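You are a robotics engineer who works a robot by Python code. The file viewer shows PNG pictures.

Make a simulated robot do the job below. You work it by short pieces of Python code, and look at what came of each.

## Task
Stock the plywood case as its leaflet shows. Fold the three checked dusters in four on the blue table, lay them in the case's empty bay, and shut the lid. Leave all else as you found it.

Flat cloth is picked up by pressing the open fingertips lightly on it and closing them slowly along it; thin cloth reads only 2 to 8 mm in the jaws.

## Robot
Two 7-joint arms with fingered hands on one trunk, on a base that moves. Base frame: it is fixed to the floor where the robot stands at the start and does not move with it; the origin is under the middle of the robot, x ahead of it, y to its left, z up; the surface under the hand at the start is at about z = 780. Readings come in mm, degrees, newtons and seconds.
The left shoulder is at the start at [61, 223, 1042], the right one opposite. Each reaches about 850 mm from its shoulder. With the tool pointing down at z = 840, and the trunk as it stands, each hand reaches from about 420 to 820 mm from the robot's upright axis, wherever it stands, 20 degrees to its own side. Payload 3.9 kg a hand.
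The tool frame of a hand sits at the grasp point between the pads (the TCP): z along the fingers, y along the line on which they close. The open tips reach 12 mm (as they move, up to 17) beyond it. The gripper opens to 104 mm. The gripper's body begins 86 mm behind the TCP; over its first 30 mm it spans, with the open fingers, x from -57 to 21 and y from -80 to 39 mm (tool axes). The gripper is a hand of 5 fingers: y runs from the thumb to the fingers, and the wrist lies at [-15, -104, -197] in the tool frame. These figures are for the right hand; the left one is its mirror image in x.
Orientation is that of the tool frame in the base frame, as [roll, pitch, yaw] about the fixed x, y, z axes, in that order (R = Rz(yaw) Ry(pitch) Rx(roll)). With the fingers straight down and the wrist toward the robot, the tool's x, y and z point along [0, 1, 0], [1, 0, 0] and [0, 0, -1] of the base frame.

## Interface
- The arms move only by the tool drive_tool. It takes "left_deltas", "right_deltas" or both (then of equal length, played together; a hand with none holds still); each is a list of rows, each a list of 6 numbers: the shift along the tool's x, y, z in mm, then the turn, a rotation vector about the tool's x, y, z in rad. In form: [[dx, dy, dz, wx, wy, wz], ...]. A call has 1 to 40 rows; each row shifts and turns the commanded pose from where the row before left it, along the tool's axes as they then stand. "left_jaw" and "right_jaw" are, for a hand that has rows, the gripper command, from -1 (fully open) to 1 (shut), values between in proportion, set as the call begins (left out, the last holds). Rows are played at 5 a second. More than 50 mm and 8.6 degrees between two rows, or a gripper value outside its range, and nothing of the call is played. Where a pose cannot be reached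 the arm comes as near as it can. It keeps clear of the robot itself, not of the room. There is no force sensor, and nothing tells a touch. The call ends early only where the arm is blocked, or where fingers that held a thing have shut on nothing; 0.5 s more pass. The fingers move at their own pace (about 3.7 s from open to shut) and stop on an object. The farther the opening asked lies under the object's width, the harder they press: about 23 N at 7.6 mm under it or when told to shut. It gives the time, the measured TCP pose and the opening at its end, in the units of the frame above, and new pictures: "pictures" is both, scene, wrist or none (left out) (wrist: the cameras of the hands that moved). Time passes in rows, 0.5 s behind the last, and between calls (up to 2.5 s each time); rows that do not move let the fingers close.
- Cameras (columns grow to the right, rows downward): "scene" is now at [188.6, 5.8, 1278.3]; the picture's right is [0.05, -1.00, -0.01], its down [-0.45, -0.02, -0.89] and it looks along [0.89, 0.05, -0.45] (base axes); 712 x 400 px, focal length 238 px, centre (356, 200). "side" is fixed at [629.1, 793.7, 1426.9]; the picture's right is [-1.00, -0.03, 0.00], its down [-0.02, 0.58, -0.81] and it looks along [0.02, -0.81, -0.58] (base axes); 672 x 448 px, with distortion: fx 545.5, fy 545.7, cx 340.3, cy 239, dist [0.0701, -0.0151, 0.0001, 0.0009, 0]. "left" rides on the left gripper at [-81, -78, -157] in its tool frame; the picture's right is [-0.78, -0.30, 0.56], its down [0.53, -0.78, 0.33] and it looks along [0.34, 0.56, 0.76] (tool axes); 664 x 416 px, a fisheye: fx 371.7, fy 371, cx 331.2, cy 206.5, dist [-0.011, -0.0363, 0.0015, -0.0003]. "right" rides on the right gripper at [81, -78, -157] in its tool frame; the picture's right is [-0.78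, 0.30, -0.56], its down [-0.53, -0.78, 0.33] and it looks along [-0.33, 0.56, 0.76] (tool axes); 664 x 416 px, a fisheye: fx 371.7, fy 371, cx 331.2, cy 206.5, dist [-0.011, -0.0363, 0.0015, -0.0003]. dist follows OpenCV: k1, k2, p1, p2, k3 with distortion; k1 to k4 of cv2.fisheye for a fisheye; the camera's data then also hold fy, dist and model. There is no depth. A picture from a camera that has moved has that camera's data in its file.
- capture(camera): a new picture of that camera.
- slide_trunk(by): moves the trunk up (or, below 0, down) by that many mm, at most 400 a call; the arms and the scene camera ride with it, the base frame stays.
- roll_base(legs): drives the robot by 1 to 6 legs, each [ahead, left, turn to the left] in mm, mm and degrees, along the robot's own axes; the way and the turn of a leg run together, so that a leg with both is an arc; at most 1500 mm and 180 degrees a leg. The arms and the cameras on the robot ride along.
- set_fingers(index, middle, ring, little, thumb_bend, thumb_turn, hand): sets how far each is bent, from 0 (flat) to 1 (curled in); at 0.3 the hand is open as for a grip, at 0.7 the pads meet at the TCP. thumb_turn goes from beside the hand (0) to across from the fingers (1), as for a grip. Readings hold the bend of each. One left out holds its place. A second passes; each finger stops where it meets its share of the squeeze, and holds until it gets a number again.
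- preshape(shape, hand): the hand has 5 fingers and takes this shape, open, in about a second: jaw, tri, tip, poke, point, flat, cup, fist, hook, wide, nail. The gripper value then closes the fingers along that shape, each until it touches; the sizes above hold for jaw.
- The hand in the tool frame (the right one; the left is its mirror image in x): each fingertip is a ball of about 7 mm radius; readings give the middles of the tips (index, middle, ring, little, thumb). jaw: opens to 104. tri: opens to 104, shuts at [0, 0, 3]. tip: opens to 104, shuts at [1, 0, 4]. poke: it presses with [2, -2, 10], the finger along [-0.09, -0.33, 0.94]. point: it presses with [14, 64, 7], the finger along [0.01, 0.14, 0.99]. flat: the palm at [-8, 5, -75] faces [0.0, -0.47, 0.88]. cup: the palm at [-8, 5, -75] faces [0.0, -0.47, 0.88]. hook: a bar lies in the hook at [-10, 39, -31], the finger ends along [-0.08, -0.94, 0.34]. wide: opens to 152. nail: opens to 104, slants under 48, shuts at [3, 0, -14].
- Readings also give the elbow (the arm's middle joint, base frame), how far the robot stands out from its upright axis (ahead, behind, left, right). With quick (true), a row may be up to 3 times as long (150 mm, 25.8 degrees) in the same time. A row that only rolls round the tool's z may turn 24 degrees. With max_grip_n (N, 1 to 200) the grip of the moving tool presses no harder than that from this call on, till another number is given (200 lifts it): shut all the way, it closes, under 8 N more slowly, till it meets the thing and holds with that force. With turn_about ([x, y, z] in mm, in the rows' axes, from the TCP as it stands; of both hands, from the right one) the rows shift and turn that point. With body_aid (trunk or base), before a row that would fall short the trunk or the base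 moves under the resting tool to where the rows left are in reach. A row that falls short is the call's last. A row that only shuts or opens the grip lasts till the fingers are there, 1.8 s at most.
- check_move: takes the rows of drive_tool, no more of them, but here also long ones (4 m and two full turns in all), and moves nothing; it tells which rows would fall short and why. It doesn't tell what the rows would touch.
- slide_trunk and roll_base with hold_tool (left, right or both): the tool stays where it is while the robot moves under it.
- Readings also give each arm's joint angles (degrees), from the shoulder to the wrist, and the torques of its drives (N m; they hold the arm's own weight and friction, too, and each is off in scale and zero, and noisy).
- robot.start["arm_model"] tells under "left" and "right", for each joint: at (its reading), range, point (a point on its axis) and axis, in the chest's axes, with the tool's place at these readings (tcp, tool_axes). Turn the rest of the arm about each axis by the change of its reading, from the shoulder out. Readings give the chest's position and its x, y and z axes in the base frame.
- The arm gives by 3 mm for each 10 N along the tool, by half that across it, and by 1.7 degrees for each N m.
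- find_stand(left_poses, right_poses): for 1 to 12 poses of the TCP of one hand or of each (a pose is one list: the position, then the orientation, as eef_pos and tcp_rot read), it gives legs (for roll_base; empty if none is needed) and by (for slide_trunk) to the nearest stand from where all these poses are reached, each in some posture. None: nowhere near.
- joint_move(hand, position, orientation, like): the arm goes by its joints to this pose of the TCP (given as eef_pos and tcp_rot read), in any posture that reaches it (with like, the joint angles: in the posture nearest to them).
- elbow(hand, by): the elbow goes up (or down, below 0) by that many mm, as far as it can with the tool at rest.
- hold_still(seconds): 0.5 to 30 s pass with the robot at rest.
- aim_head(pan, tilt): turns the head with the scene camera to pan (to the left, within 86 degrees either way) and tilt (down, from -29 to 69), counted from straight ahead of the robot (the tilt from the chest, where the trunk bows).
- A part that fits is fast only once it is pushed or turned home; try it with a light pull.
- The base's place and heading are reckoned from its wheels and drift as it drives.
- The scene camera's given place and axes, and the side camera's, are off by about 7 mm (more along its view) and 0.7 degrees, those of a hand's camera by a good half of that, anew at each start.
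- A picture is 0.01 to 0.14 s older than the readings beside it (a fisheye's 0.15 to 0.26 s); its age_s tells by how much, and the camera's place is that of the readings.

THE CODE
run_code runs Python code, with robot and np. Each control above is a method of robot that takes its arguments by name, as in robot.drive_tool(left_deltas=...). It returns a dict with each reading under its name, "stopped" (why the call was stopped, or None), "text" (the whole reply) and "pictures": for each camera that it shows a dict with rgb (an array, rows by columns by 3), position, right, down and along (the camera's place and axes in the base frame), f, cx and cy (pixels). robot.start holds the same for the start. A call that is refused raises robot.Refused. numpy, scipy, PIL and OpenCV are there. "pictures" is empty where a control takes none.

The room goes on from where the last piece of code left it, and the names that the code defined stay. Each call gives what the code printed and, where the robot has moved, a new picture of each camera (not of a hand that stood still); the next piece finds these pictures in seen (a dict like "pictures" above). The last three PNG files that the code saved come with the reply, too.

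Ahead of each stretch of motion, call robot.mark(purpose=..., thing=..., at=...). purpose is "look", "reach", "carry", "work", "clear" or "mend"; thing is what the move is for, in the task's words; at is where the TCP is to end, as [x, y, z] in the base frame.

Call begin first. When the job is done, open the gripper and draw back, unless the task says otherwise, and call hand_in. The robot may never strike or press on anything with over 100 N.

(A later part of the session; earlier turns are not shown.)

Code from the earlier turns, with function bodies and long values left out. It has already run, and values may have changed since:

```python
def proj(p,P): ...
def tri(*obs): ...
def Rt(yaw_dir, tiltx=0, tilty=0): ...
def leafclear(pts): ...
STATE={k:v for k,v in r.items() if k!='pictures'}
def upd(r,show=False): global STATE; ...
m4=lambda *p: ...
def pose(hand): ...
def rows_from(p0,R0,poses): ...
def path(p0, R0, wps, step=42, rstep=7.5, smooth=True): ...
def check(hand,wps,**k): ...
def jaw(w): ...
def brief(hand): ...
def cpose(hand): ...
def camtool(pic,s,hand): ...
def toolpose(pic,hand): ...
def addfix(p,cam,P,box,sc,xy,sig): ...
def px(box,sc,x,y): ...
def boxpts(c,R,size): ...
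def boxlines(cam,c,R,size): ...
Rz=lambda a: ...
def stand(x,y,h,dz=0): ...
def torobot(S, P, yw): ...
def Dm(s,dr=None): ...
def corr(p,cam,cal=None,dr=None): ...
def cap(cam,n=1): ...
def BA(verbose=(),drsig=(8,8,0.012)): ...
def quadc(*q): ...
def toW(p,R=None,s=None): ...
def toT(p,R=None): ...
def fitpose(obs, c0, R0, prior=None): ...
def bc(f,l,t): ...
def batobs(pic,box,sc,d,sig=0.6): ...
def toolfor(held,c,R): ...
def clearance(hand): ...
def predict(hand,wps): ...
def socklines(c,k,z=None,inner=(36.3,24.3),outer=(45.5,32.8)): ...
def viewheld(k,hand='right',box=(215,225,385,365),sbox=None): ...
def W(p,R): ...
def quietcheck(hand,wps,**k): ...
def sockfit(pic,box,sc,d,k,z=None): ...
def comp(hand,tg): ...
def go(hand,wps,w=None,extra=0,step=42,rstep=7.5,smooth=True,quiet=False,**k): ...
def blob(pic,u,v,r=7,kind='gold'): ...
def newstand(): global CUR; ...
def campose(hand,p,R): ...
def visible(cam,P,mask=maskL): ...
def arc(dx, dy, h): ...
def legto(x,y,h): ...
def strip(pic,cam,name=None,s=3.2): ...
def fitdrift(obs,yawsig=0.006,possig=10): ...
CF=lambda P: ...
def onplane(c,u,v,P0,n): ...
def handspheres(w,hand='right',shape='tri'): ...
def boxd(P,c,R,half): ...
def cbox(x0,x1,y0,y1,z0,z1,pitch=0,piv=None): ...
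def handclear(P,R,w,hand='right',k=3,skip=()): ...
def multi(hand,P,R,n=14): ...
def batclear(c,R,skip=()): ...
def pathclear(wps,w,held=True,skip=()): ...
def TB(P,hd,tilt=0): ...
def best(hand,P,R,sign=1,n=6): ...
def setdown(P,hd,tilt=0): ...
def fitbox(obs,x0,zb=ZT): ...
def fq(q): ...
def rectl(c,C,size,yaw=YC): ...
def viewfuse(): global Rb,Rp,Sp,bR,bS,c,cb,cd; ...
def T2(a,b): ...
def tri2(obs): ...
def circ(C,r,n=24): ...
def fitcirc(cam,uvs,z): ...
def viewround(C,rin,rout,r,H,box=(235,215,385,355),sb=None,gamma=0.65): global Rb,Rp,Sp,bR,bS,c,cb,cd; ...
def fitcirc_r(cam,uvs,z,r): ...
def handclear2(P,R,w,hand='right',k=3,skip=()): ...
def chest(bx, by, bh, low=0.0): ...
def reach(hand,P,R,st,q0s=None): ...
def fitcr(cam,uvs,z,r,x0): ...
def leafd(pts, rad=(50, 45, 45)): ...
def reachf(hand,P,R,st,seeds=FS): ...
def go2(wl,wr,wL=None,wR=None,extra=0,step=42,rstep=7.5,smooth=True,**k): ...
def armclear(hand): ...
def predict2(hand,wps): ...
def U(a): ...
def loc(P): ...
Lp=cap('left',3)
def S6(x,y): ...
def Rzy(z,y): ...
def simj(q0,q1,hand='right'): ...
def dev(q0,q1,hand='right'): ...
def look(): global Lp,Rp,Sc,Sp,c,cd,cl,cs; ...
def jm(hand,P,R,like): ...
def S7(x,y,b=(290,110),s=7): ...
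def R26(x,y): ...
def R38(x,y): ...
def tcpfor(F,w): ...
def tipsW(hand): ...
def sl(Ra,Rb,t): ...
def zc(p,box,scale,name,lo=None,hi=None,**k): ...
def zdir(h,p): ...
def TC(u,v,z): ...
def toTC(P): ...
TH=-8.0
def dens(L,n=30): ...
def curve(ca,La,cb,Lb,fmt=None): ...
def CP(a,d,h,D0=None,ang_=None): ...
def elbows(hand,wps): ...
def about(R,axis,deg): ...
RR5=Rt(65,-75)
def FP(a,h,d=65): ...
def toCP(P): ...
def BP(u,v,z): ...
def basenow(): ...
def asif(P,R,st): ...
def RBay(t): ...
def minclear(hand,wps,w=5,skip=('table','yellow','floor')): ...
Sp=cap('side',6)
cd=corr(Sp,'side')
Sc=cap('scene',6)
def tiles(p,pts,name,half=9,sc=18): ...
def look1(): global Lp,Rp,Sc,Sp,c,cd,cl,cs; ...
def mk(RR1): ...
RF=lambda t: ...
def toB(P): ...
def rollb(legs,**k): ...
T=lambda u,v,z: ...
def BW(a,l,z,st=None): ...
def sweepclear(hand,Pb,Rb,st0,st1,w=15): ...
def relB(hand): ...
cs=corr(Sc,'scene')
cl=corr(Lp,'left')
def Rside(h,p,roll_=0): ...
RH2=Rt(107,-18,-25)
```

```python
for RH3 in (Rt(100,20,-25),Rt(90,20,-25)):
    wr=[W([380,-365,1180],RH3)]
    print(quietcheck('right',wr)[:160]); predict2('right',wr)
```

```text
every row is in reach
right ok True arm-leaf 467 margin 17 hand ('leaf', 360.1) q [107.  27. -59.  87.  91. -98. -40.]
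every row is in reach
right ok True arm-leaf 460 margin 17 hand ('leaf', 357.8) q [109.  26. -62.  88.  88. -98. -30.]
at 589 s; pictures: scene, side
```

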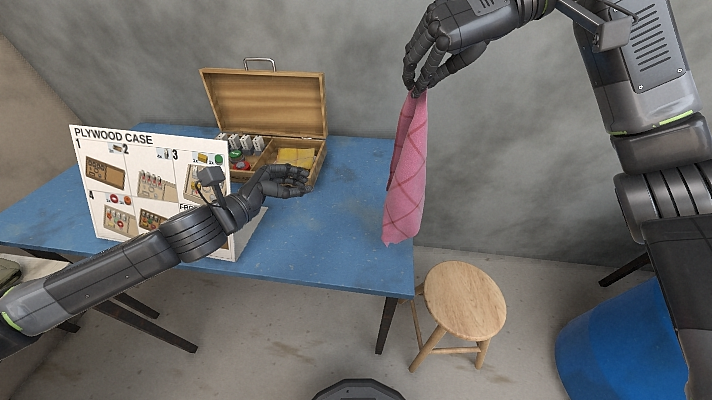

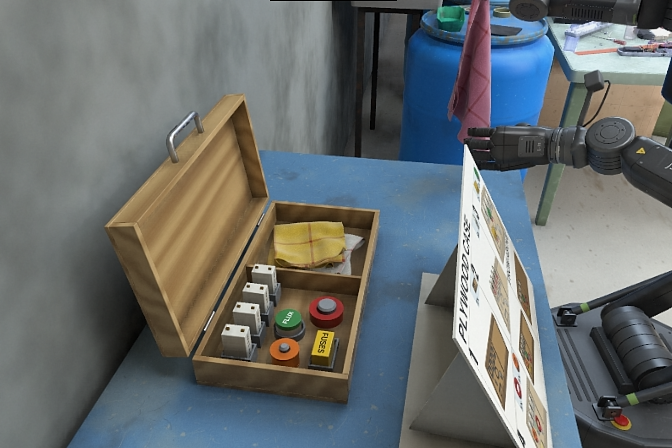

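```python
RH3=Rt(107,24,-25)
r=go('right',[W([380,-365,1180],RH3)],extra=2)
look1()
zc(Sc,(350,70,460,255),5,'a.png',step=20)
zc(Lp,(300,150,664,416),3,'b.png',step=20)
zc(Sp,(420,0,530,190),5,'c.png',step=20)
```

```text
right t 593.2 W [ 378.5 -366.3 1180.7] [-155.7, 25.0, -166.2] w 0.0 rows 8 err [-1.5 -1.2  0.7] [ 0.2 -0.1 -0.1] q [ 107   26  -58   87   91 -101  -46]
at 593 s; pictures: scene, right, side, a.png, b.png, c.png
```

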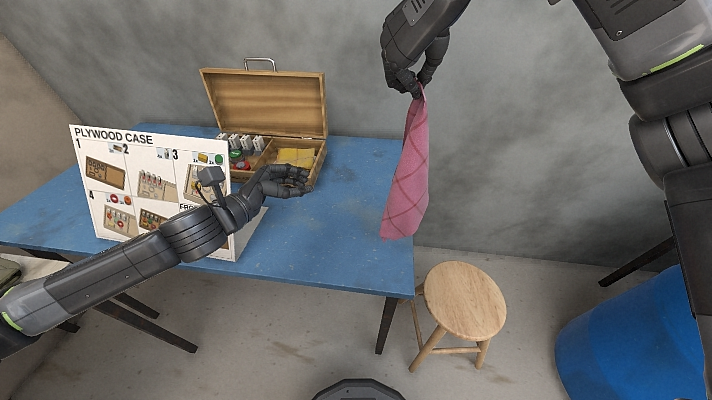

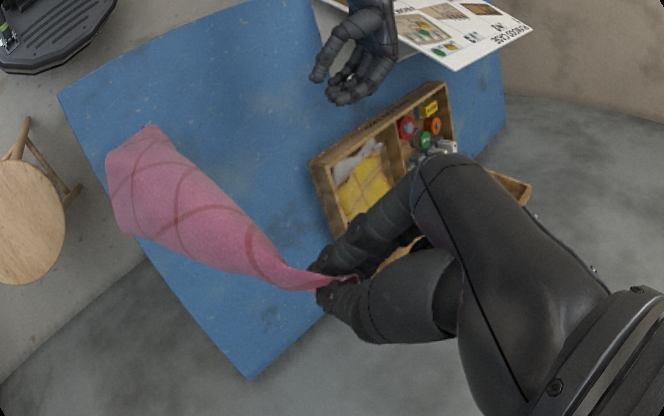

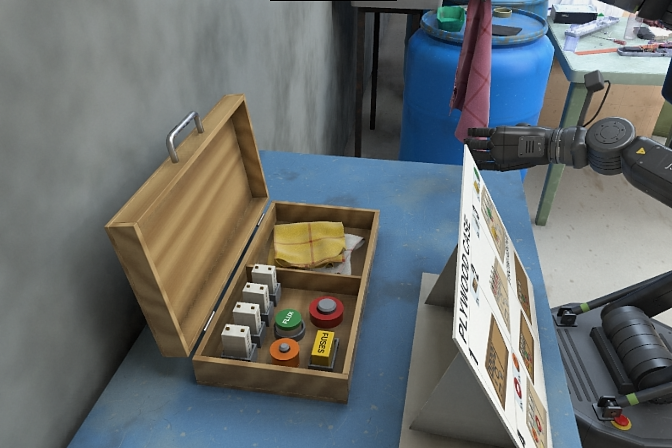

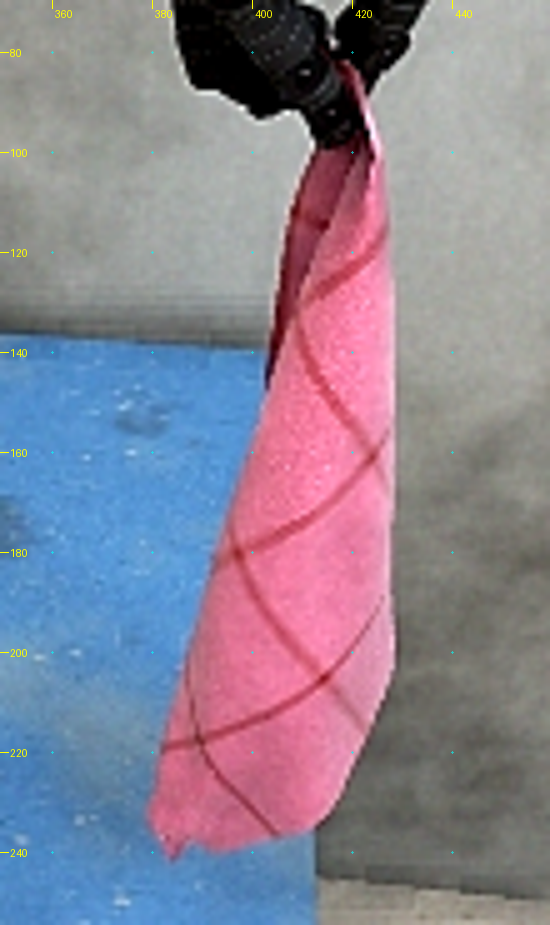

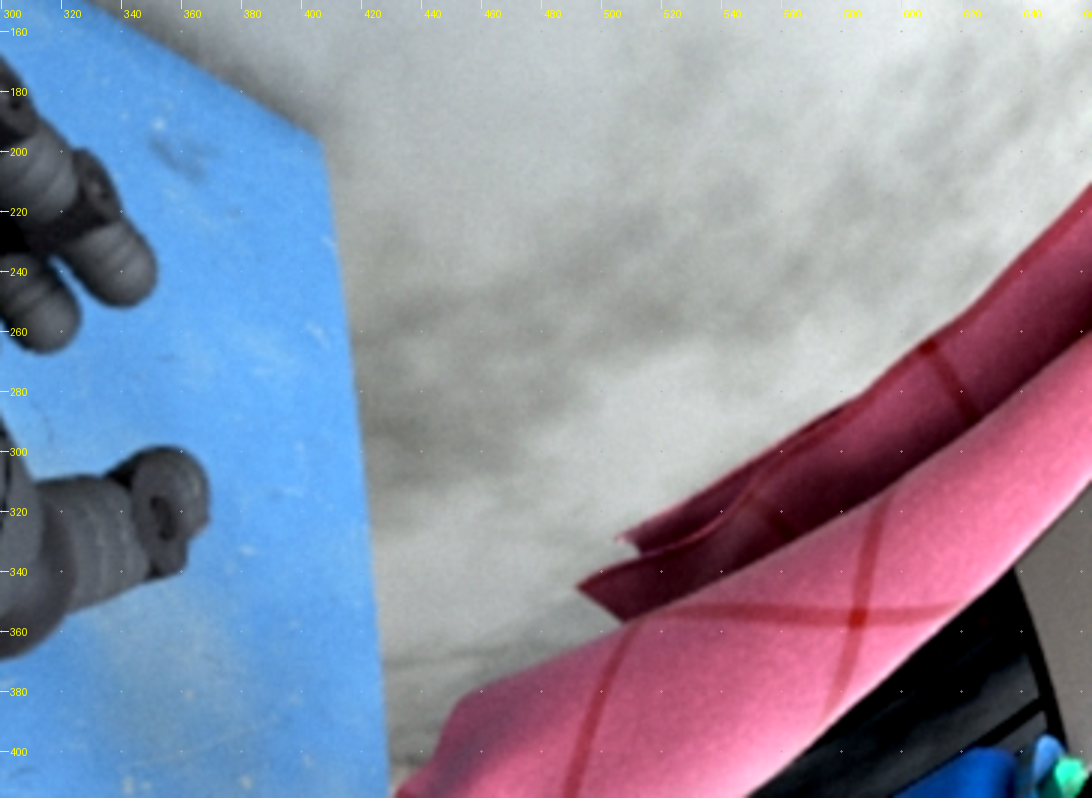

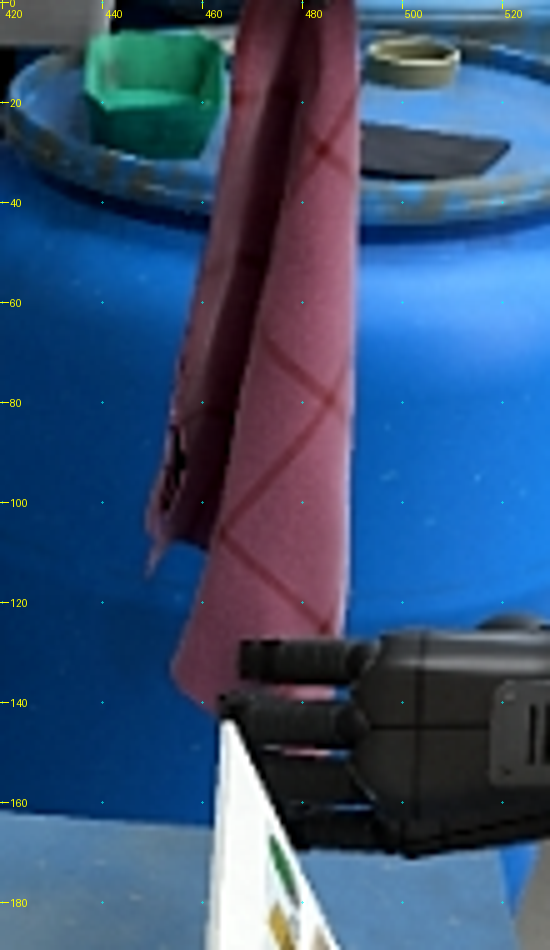

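```python
for RH4 in (Rt(100,-55,-15),Rt(95,-60,0),Rt(100,-50,-25)):
    wr=[W([380,-365,1180],RH4)]
    print(quietcheck('right',wr)[:160]); predict2('right',wr)
RH4=Rt(100,-55,-15); wr=[W([380,-365,1180],RH4)]
if quietcheck('right',wr).startswith('every'):
    r=go('right',wr,extra=2)
    look1()
    zc(Sc,(350,70,460,255),5,'a.png',step=20)
    zc(Lp,(300,150,664,416),3,'b.png',step=20)
    zc(Sp,(420,0,530,190),5,'c.png',step=20)
```

```text
every row is in reach
right ok True arm-leaf 476 margin 17 hand ('leaf', 364.6) q [ 73.  28. -27.  72. 134. -83. -67.]
every row is in reach
right ok True arm-leaf 476 margin 17 hand ('leaf', 364.2) q [ 68.  30. -25.  77. 135. -75. -53.]
every row is in reach
right ok True arm-leaf 477 margin 17 hand ('leaf', 364.9) q [ 74.  30. -27.  76. 131. -83. -74.]
right t 597.8 W [ 378.2 -365.5 1180.7] [125.1, 15.1, -173.2] w 0.0 rows 13 err [-1.8 -0.4  0.7] [ 0.1  0.1 -0.2] q [ 73  29 -27  73 135 -83 -67]
at 598 s; pictures: scene, right, side, a.png, b.png, c.png
```

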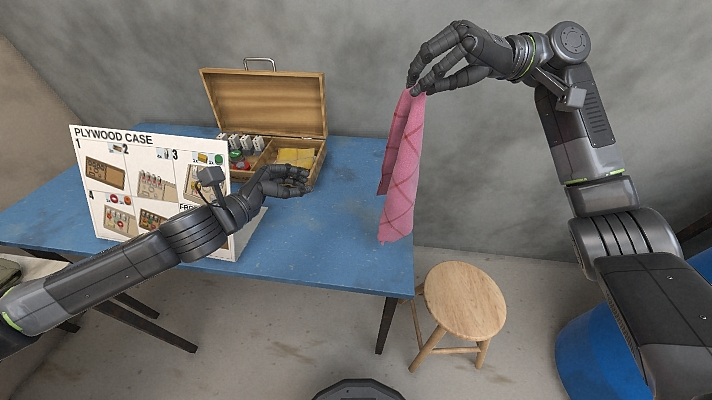

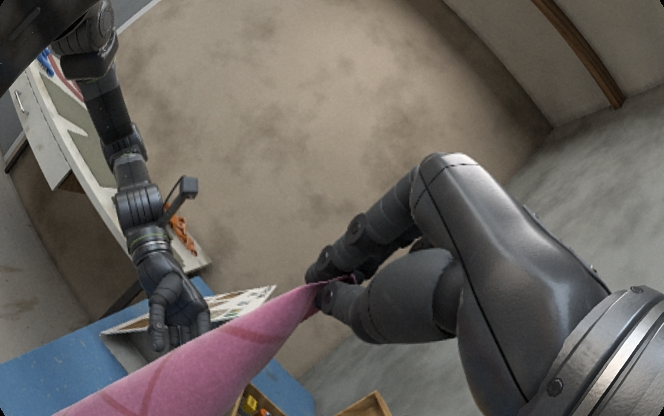

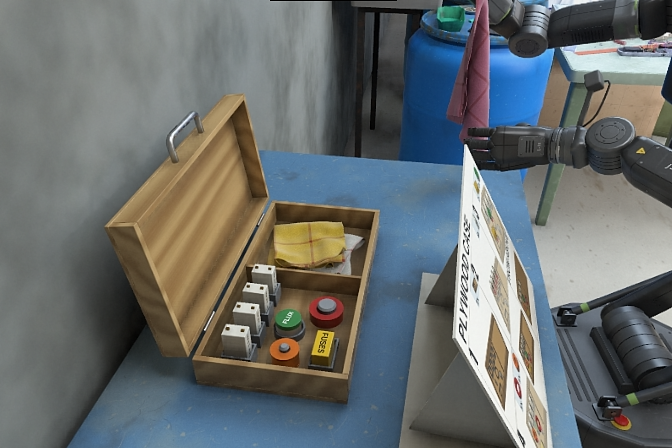

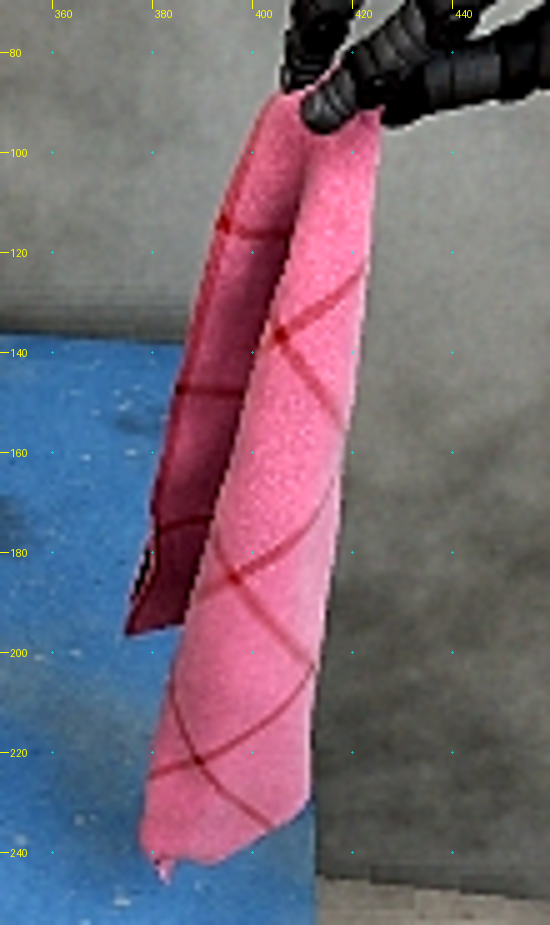

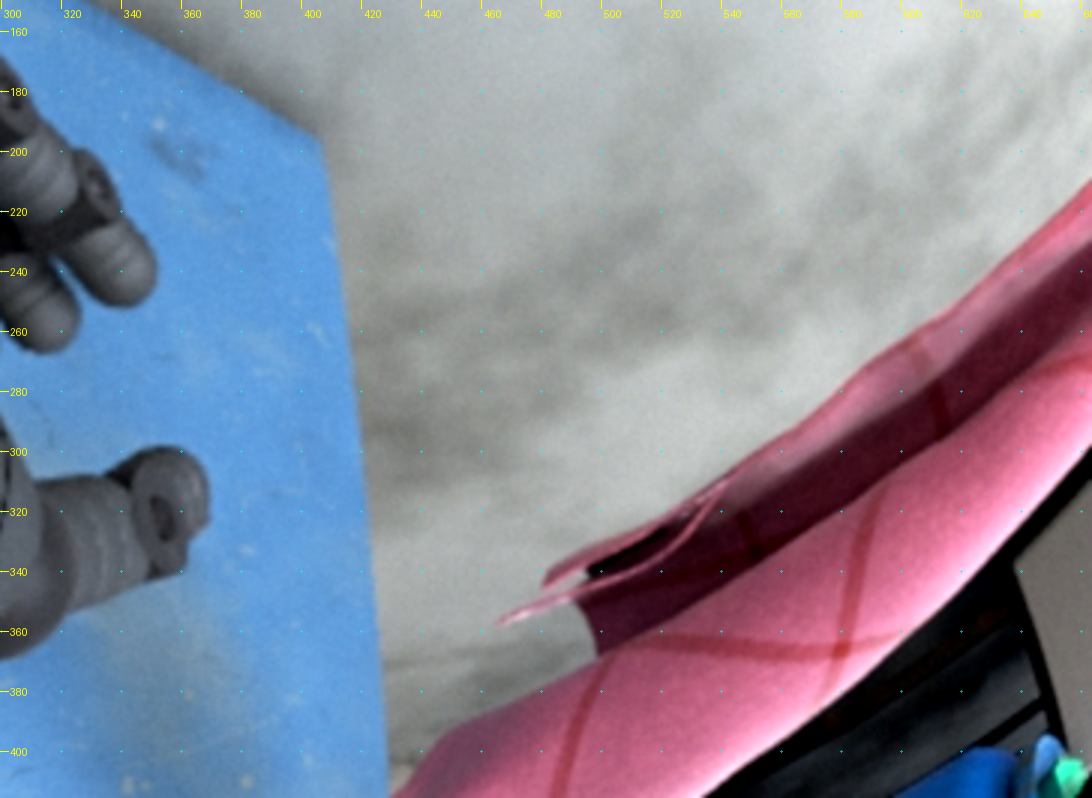

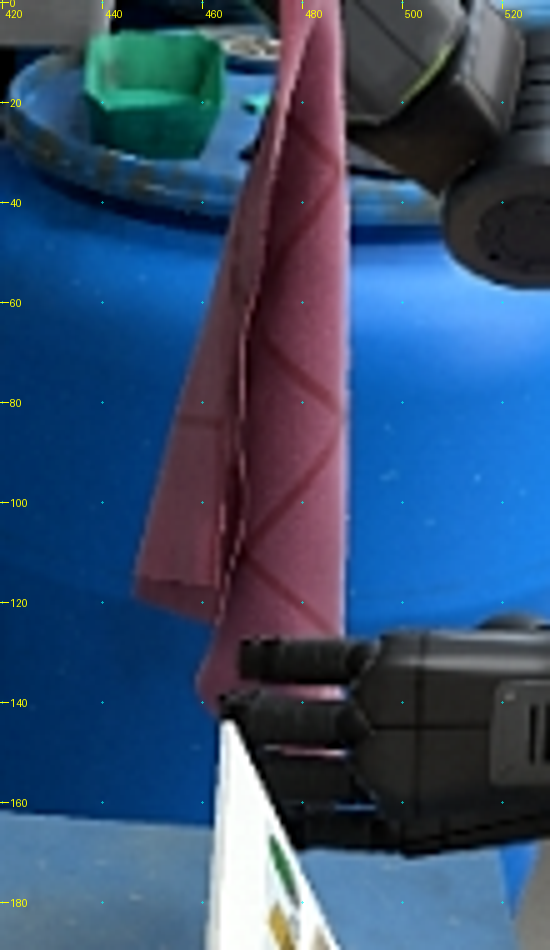

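```python
look1()
zc(Sc,(365,160,400,205),18,'a.png',step=10,gamma=0.6)
zc(Lp,(450,290,570,385),9,'b.png',step=10,gamma=0.6)
zc(Sp,(440,75,478,135),16,'c.png',step=10,gamma=0.6)
```

```text
at 601 s; pictures: a.png, b.png, c.png
```

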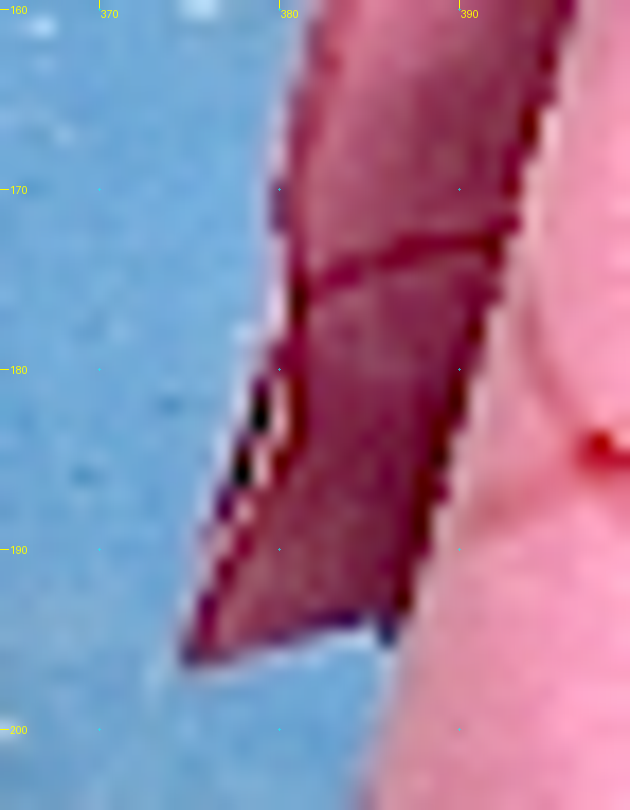

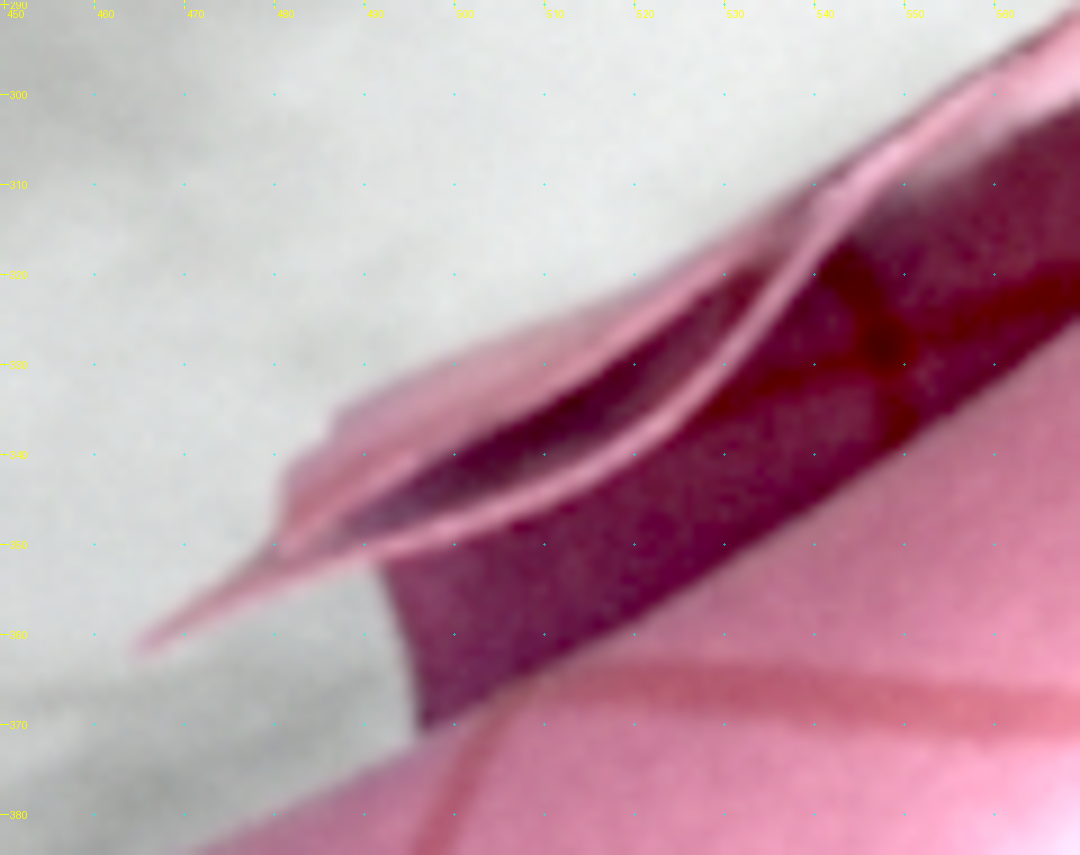

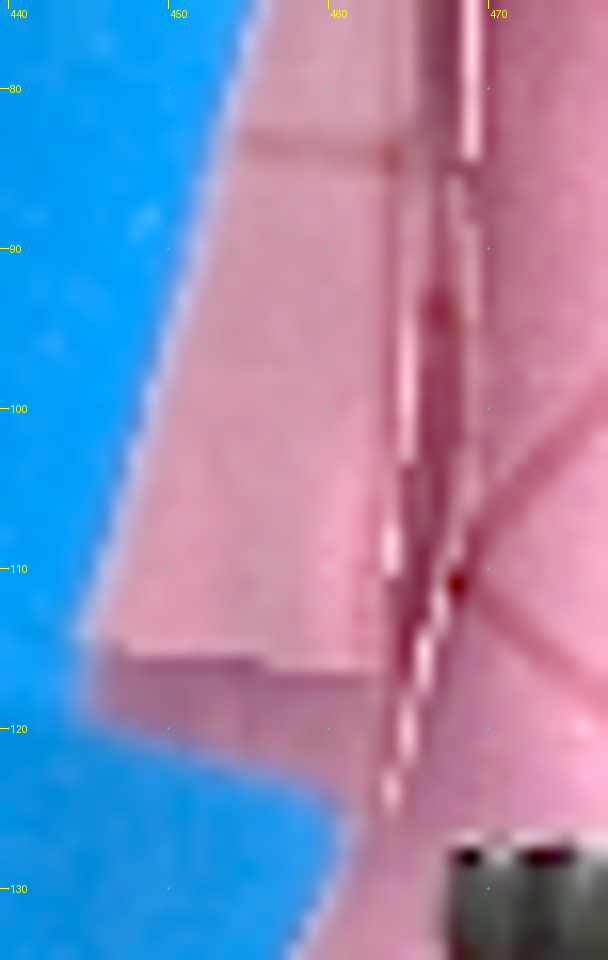

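```python
for n,obs in [('b corner',[(cs,375,196),(cd,463.7,126),(cl,464.5,361.5)]),('a corner',[(cd,463.5,116.7),(cl,480.5,351)]),('b line3',[(cs,381.2,176.3),(cd,468.3,85),(cl,541,314)]),('b bottom 2',[(cs,385.3,193.7),(cd,445,119)]),('bulge cross',[(cd,468,111),(cl,505,365)]),('bulge cross s',[(cs,398,184.3),(cd,480,113)])]:
    X,e=tri(*obs); print(n,X,e)
Xb=tri((cs,375,196),(cd,463.7,126),(cl,464.5,361.5))[0]
for uv in [(450,121),(455,122.7),(459,124),(450,115.5),(455,115.8),(460,116.5)]:
    print(uv,[onplane(cd,*uv,Xb,U(a)).round(0) for a in (30,45)])
for uv in [(378,195.5),(381,194.7),(384,194)]:
    print(uv,[onplane(cs,*uv,Xb,U(a)).round(0) for a in (30,45)])
```

```text
b corner [ 388.5 -313.7  931.2] [[-0.1, 0.9], [-0.1, -0.7], [-0.3, -1.5]]
a corner [ 390.  -318.2  947.5] [[0.1, 0.6], [1.3, -0.9]]
b line3 [ 386.4 -324.5 1006.7] [[0.6, -3.7], [0.7, 4.1], [3.8, 2.6]]
b bottom 2 [ 418.  -345.   923.9] [[1.5, -3.4], [2.4, 3.3]]
bulge cross [ 377.2 -343.2  950.8] [[0.0, 0.2], [0.5, -0.3]]
bulge cross s [ 364.4 -350.6  964.6] [[-4.8, 9.6], [-5.6, -9.2]]
(450, 121) [array([ 411., -353.,  924.]), array([ 414., -339.,  930.])]
(455, 122.7) [array([ 403., -338.,  926.]), array([ 404., -330.,  930.])]
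(459, 124) [array([ 396., -327.,  928.]), array([ 397., -322.,  930.])]
(450, 115.5) [array([ 412., -355.,  936.]), array([ 415., -340.,  942.])]
(455, 115.8) [array([ 404., -341.,  941.]), array([ 406., -331.,  945.])]
(460, 116.5) [array([ 396., -327.,  945.]), array([ 397., -322.,  947.])]
(378, 195.5) [array([ 393., -321.,  931.]), array([ 397., -322.,  928.])]
(381, 194.7) [array([ 397., -329.,  930.]), array([ 405., -330.,  922.])]
(384, 194) [array([ 402., -336.,  928.]), array([ 413., -338.,  916.])]
at 601 s; pictures: none, as the robot has not moved
```

```python
RSL=Rzy(zdir(-60,8),U(30))
Xb=np.array([388.5,-313.7,931.2])
clamp=Xb+14*U(-58)+[0,0,8.5]
GL=clamp-RSL@np.array([-3,0,3.5])
wl=[W(GL-50*RSL[:,2],RSL)]
chk=quietcheck('left',wl+[W(GL,RSL)]); print(chk,GL); predict2('left',wl+[W(GL,RSL)]); print(minclear('left',wl+[W(GL,RSL)],16,skip=('yellow',)))
if chk.startswith('every'):
    robot.mark(purpose='reach',thing='pink duster',at=list(map(float,toT(GL))))
    r=go('left',wl,w=16,step=35)
    look1()
    zc(Sc,(340,160,410,225),13,'a.png',step=10,gamma=0.6)
    zc(Lp,(290,190,490,370),5,'b.png',step=10,gamma=0.6)
    zc(Sp,(435,85,505,155),13,'c.png',step=10,gamma=0.6)
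```

```text
every row is in reach [ 394.39466023 -322.9326651   936.24208994]
left ok True arm-leaf 130 margin 15 hand ('leaf', 99.0) q [ 19.  11. -43. 106. -48. -27. 157.]
[('table', 73.2), ('leaf', 85.2), ('front', 207.5), ('right', 207.5), ('floor', 228.3)]
left t 602.7 W [ 370.2 -281.   929. ] [0.8, 82.5, -62.7] w 15.2 rows 4 err [ 0.5 -0.9 -0.3] [0.2 0.5 0.1] q [ 10  14 -36 113 -40 -21 147]
at 603 s; pictures: scene, left, side, a.png, b.png, c.png
```

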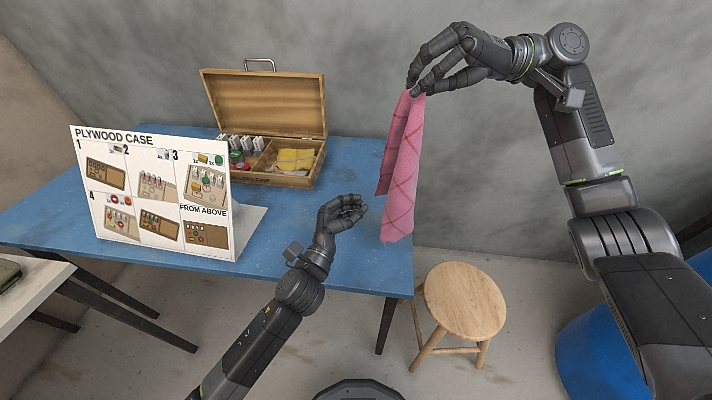

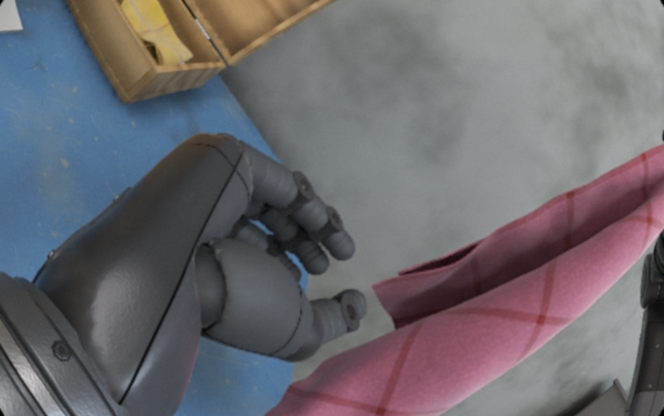

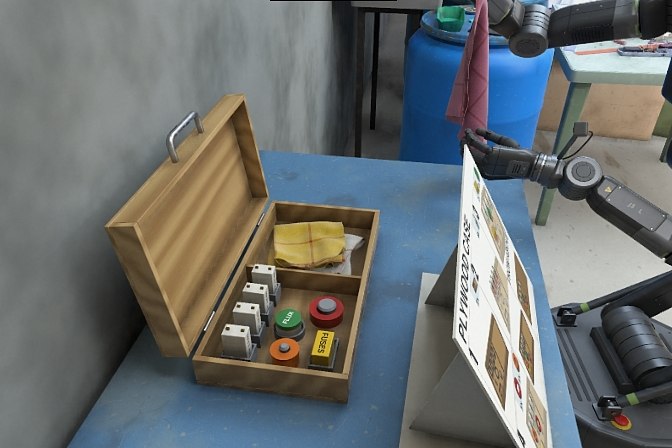

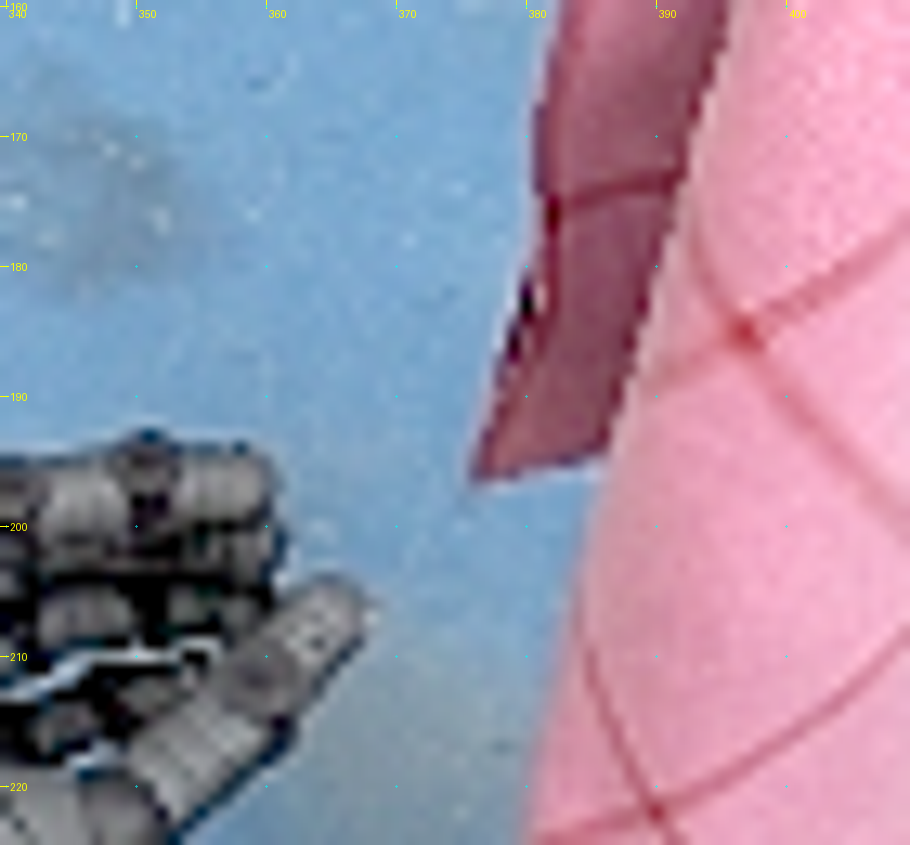

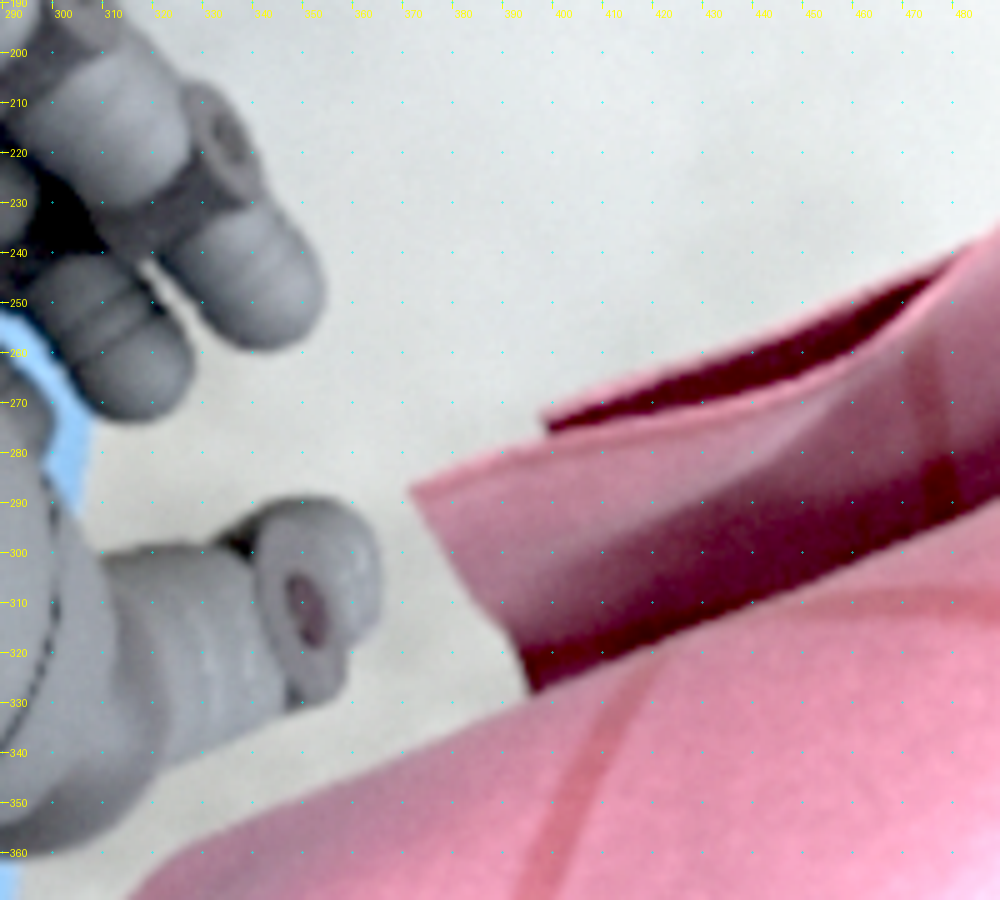

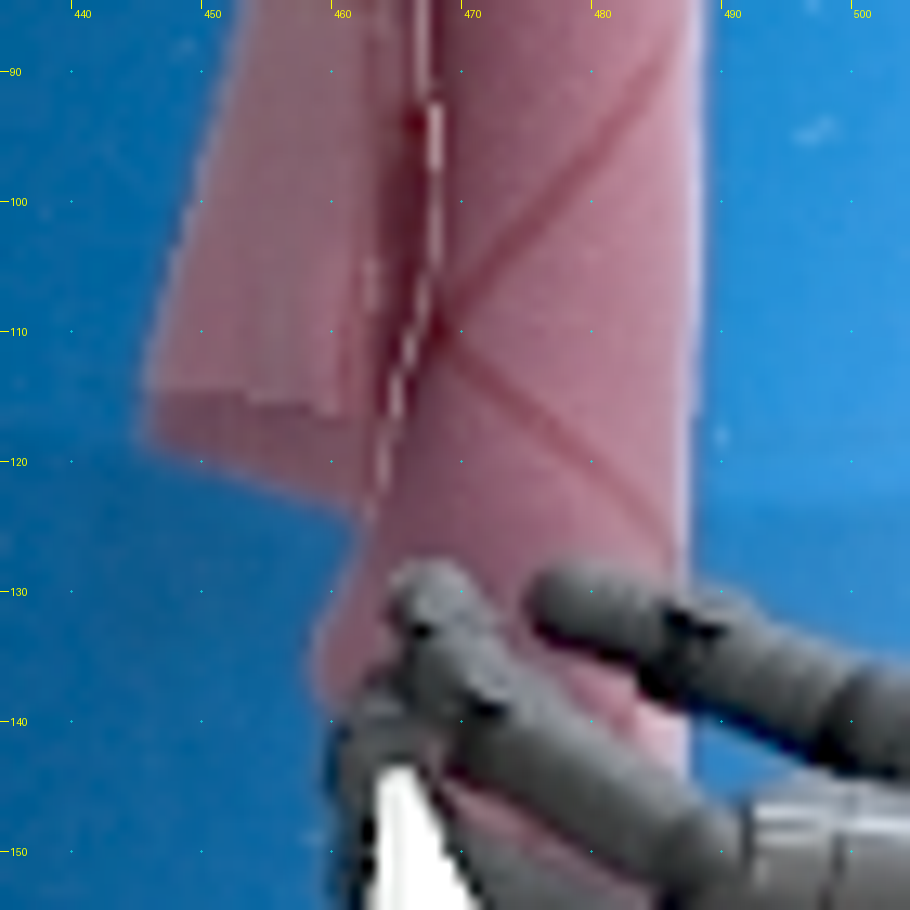

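```python
Pl,Rl=toW(*pose('left'))
for n,obs in [('b',[(cs,376,196.5),(cd,463,125),(cl,372,287.5)]),('b sl',[(cs,376,196.5),(cl,372,287.5)]),('a',[(cd,462.5,116.5),(cl,398.5,273)]),('b bottom',[(cs,383,195),(cl,385,310)]),('idx',[(cs,357.5,197),(cl,342,248)]),('thumb',[(cs,364.7,206.5),(cl,353.5,301)])]:
    X,e=tri(*obs); print(n,X,(Rl.T@(X-Pl)).round(1),e)
print(STATE['left_fingertips'],proj(cl,tipsW('left')).round(1),proj(cs,tipsW('left')).round(1))
```

```text
b [ 390.8 -315.5  931. ] [ 3.3  0.6 40.1] [[-0.9, 0.0], [-0.7, 0.0], [2.2, 3.2]]
b sl [ 394.7 -317.2  928.9] [ 5.8  3.2 43.2] [[-0.3, -0.5], [-0.4, 2.2]]
a [ 393.5 -314.4  949.6] [-15.1   3.6  42.9] [[-0.1, 0.5], [1.9, -0.2]]
b bottom [ 394.9 -335.6  929.1] [ 7.7 -5.8 59.2] [[0.4, 0.8], [0.7, -3.3]]
idx [ 386.2 -274.3  933.7] [-4.3 17.2  2.8] [[0.2, 0.3], [0.2, -1.5]]
thumb [ 361.3 -290.   928.9] [  0.5 -12.2   3.4] [[-0.0, -0.0], [-0.1, 0.2]]
[[-6.4, 15.0, 3.7], [10.8, 15.5, 3.9], [28.4, 15.0, 0.0], [43.2, 16.7, -11.6], [-0.4, -14.4, 3.6]] [[347.6 248.5]
 [322.1 263.4]
 [293.6 277.5]
 [259.8 282.7]
 [356.6 304.3]] [[358.4 197.1]
 [359.2 201.6]
 [358.7 207. ]
 [355.1 212.4]
 [365.2 206.7]]
at 603 s; pictures: none, as the robot has not moved
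```

```python
Pc,Rc=toW(*cpose('left'))
GL=Pc+Rl@np.array([-3,-0.5,53.])
r=go('left',[W(GL,Rc)+(15,)])
r=go('left',[W(GL,Rc)],w=0,extra=1,max_grip_n=14)
look1()
zc(Sc,(350,160,420,225),13,'a.png',step=10,gamma=0.6)
zc(Lp,(290,190,490,370),5,'b.png',step=10,gamma=0.6)
zc(Sp,(435,85,505,155),13,'c.png',step=10,gamma=0.6)
```

```text
left t 606.2 W [ 395.8 -325.6  939.3] [0.0, 82.5, -63.5] w 15.2 rows 4 err [ 0.6 -0.1  0.1] [ 0.1  0.5 -0. ] q [ 17   8 -39 106 -41 -24 145]
left t 607.8 W [ 395.7 -325.3  938.9] [0.0, 82.5, -63.5] w 0.0 rows 2 err [ 0.5  0.2 -0.3] [ 0.1  0.5 -0. ] q [ 16   8 -39 106 -41 -24 145]
at 608 s; pictures: scene, left, side, a.png, b.png, c.png
```

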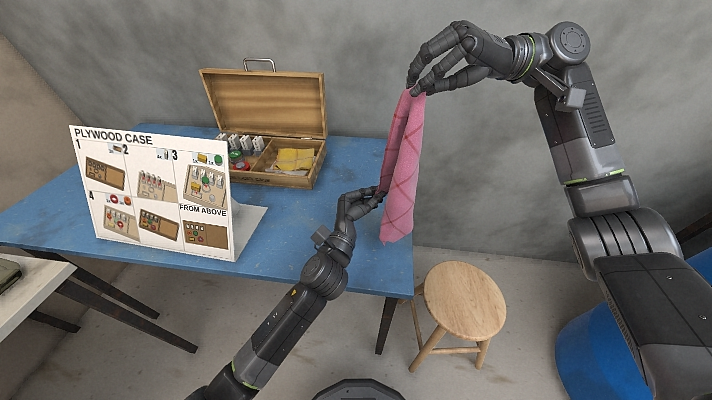

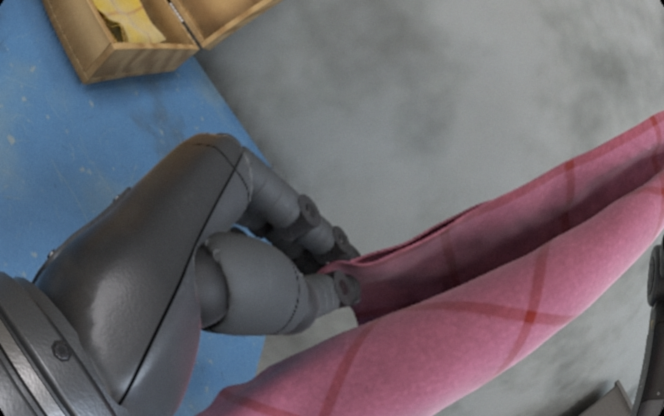

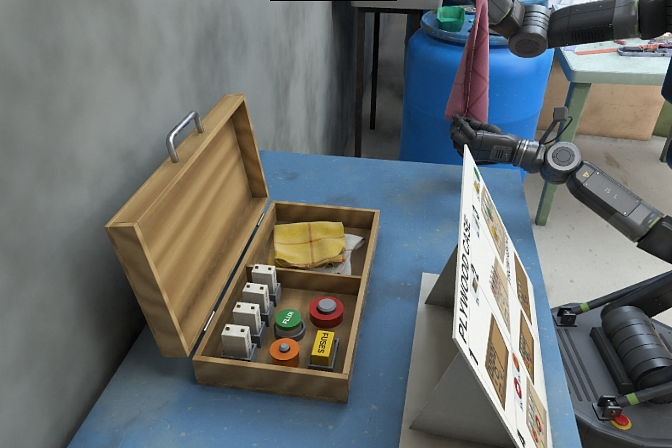

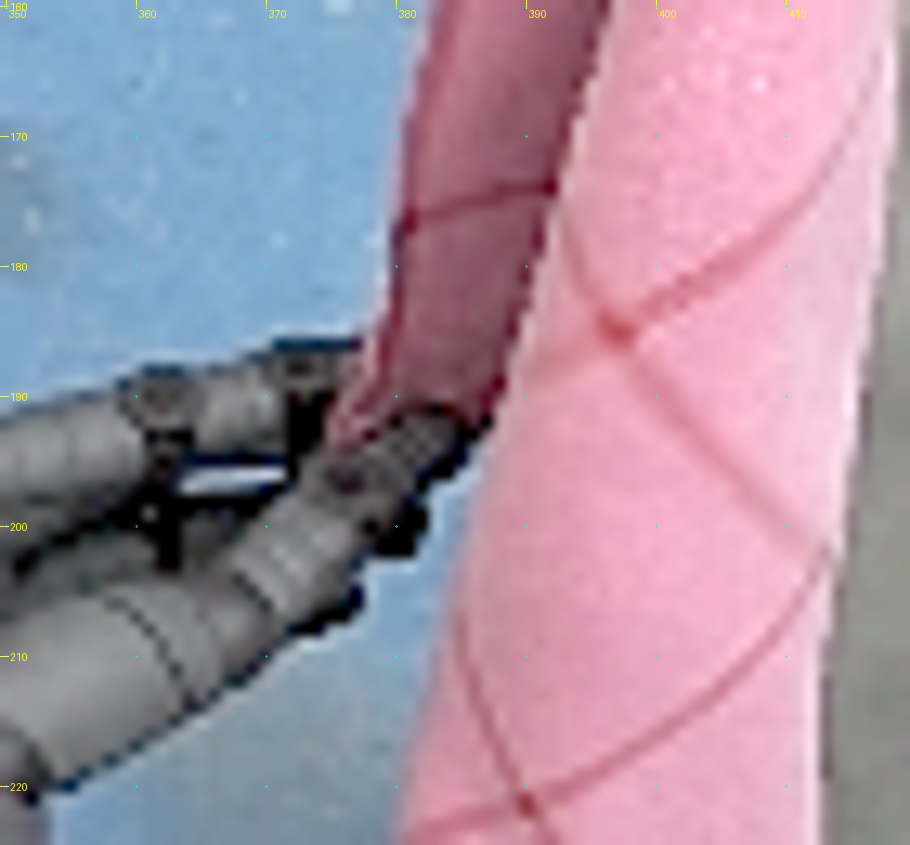

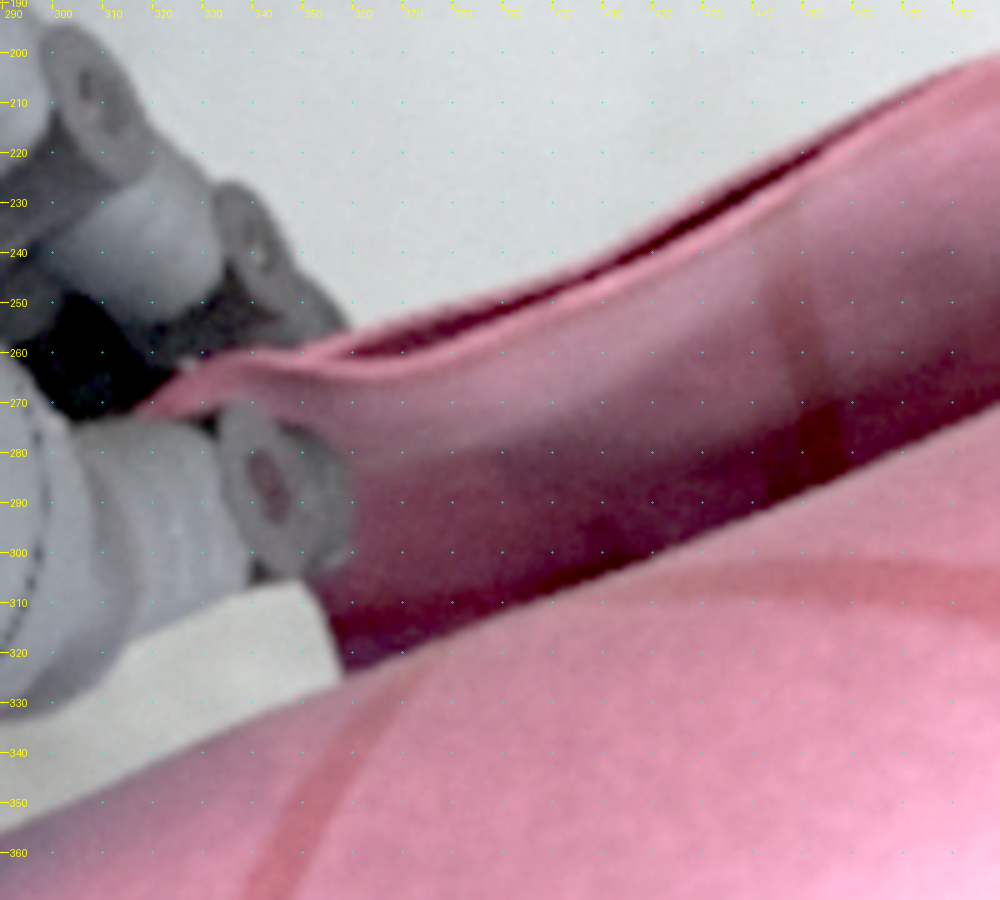

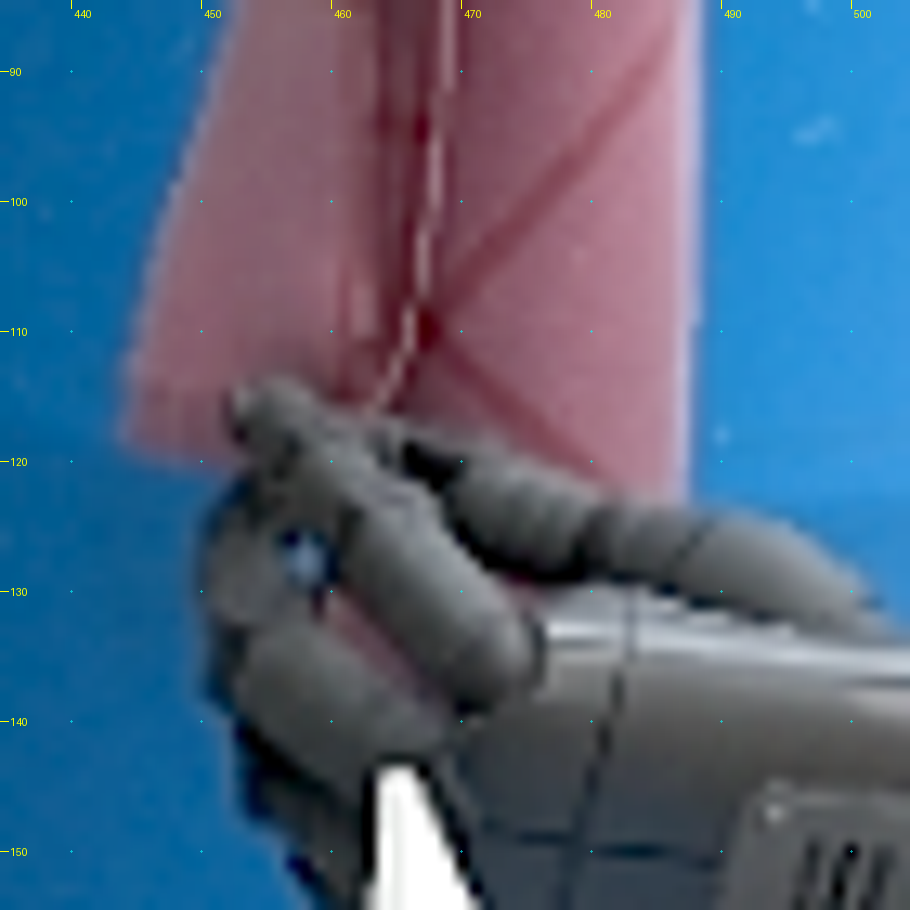

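```python
RLs=Rt(-15,-8); RRs=about(RR5,U(TH+90),-20)
RL0=toW(*cpose('left'))[1]; R0=toW(*cpose('right'))[1]
wl=[W([388,-272,958],sl(RL0,RLs,0.2)),W([388,-215,1020],sl(RL0,RLs,0.6)),W(TC(146,221,1085),RLs)]
wr=[W([378,-378,1168],sl(R0,RRs,0.2)),W([376,-410,1135],sl(R0,RRs,0.6)),W(TC(156,-14,1078),RRs)]
print([np.linalg.norm(a[0]-b[0]).round() for a,b in zip(wl,wr)])
chk=go2(wl,wr,check=True); print(chk[:200]); predict2('left',wl); predict2('right',wr)
if chk.startswith('every'):
    robot.mark(purpose='work',thing='pink duster',at=list(map(float,wl[-1][0])))
    r=go2(wl[:1],wr[:1],step=25)
    look1()
    zc(Sc,(320,70,460,255),5,'a.png',step=20)
    zc(Lp,(290,150,664,416),3,'b.png',step=20,gamma=0.8)
    zc(Sp,(420,0,530,190),5,'c.png',step=20)
```

```text
[np.float64(235.0), np.float64(227.0), np.float64(235.0)]
every row is in reach
left ok True arm-leaf 168 margin 20 hand ('leaf', 138.0) q [104.  35. -76. 108.  65. -82.  58.]
right ok True arm-leaf 531 margin 25 hand ('leaf', 397.9) q [ 29.  32.  -3.  98. 139. -58. -92.]
left t 612.5 W [ 388.8 -271.   957.9] w 0.0 rows 3 err [ 0.8  1.  -0.1] [0.  0.2 0. ] q [ 34  32 -50 119 -13 -38 132]
right t 612.5 W [ 376.6 -377.8 1168.4] w 0.0 rows 3 err [-1.4  0.2  0.4] [-0.   0.4  0. ] q [ 65  32 -23  81 135 -76 -69]
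at 613 s; pictures: scene, right, left, side, a.png, b.png, c.png
```

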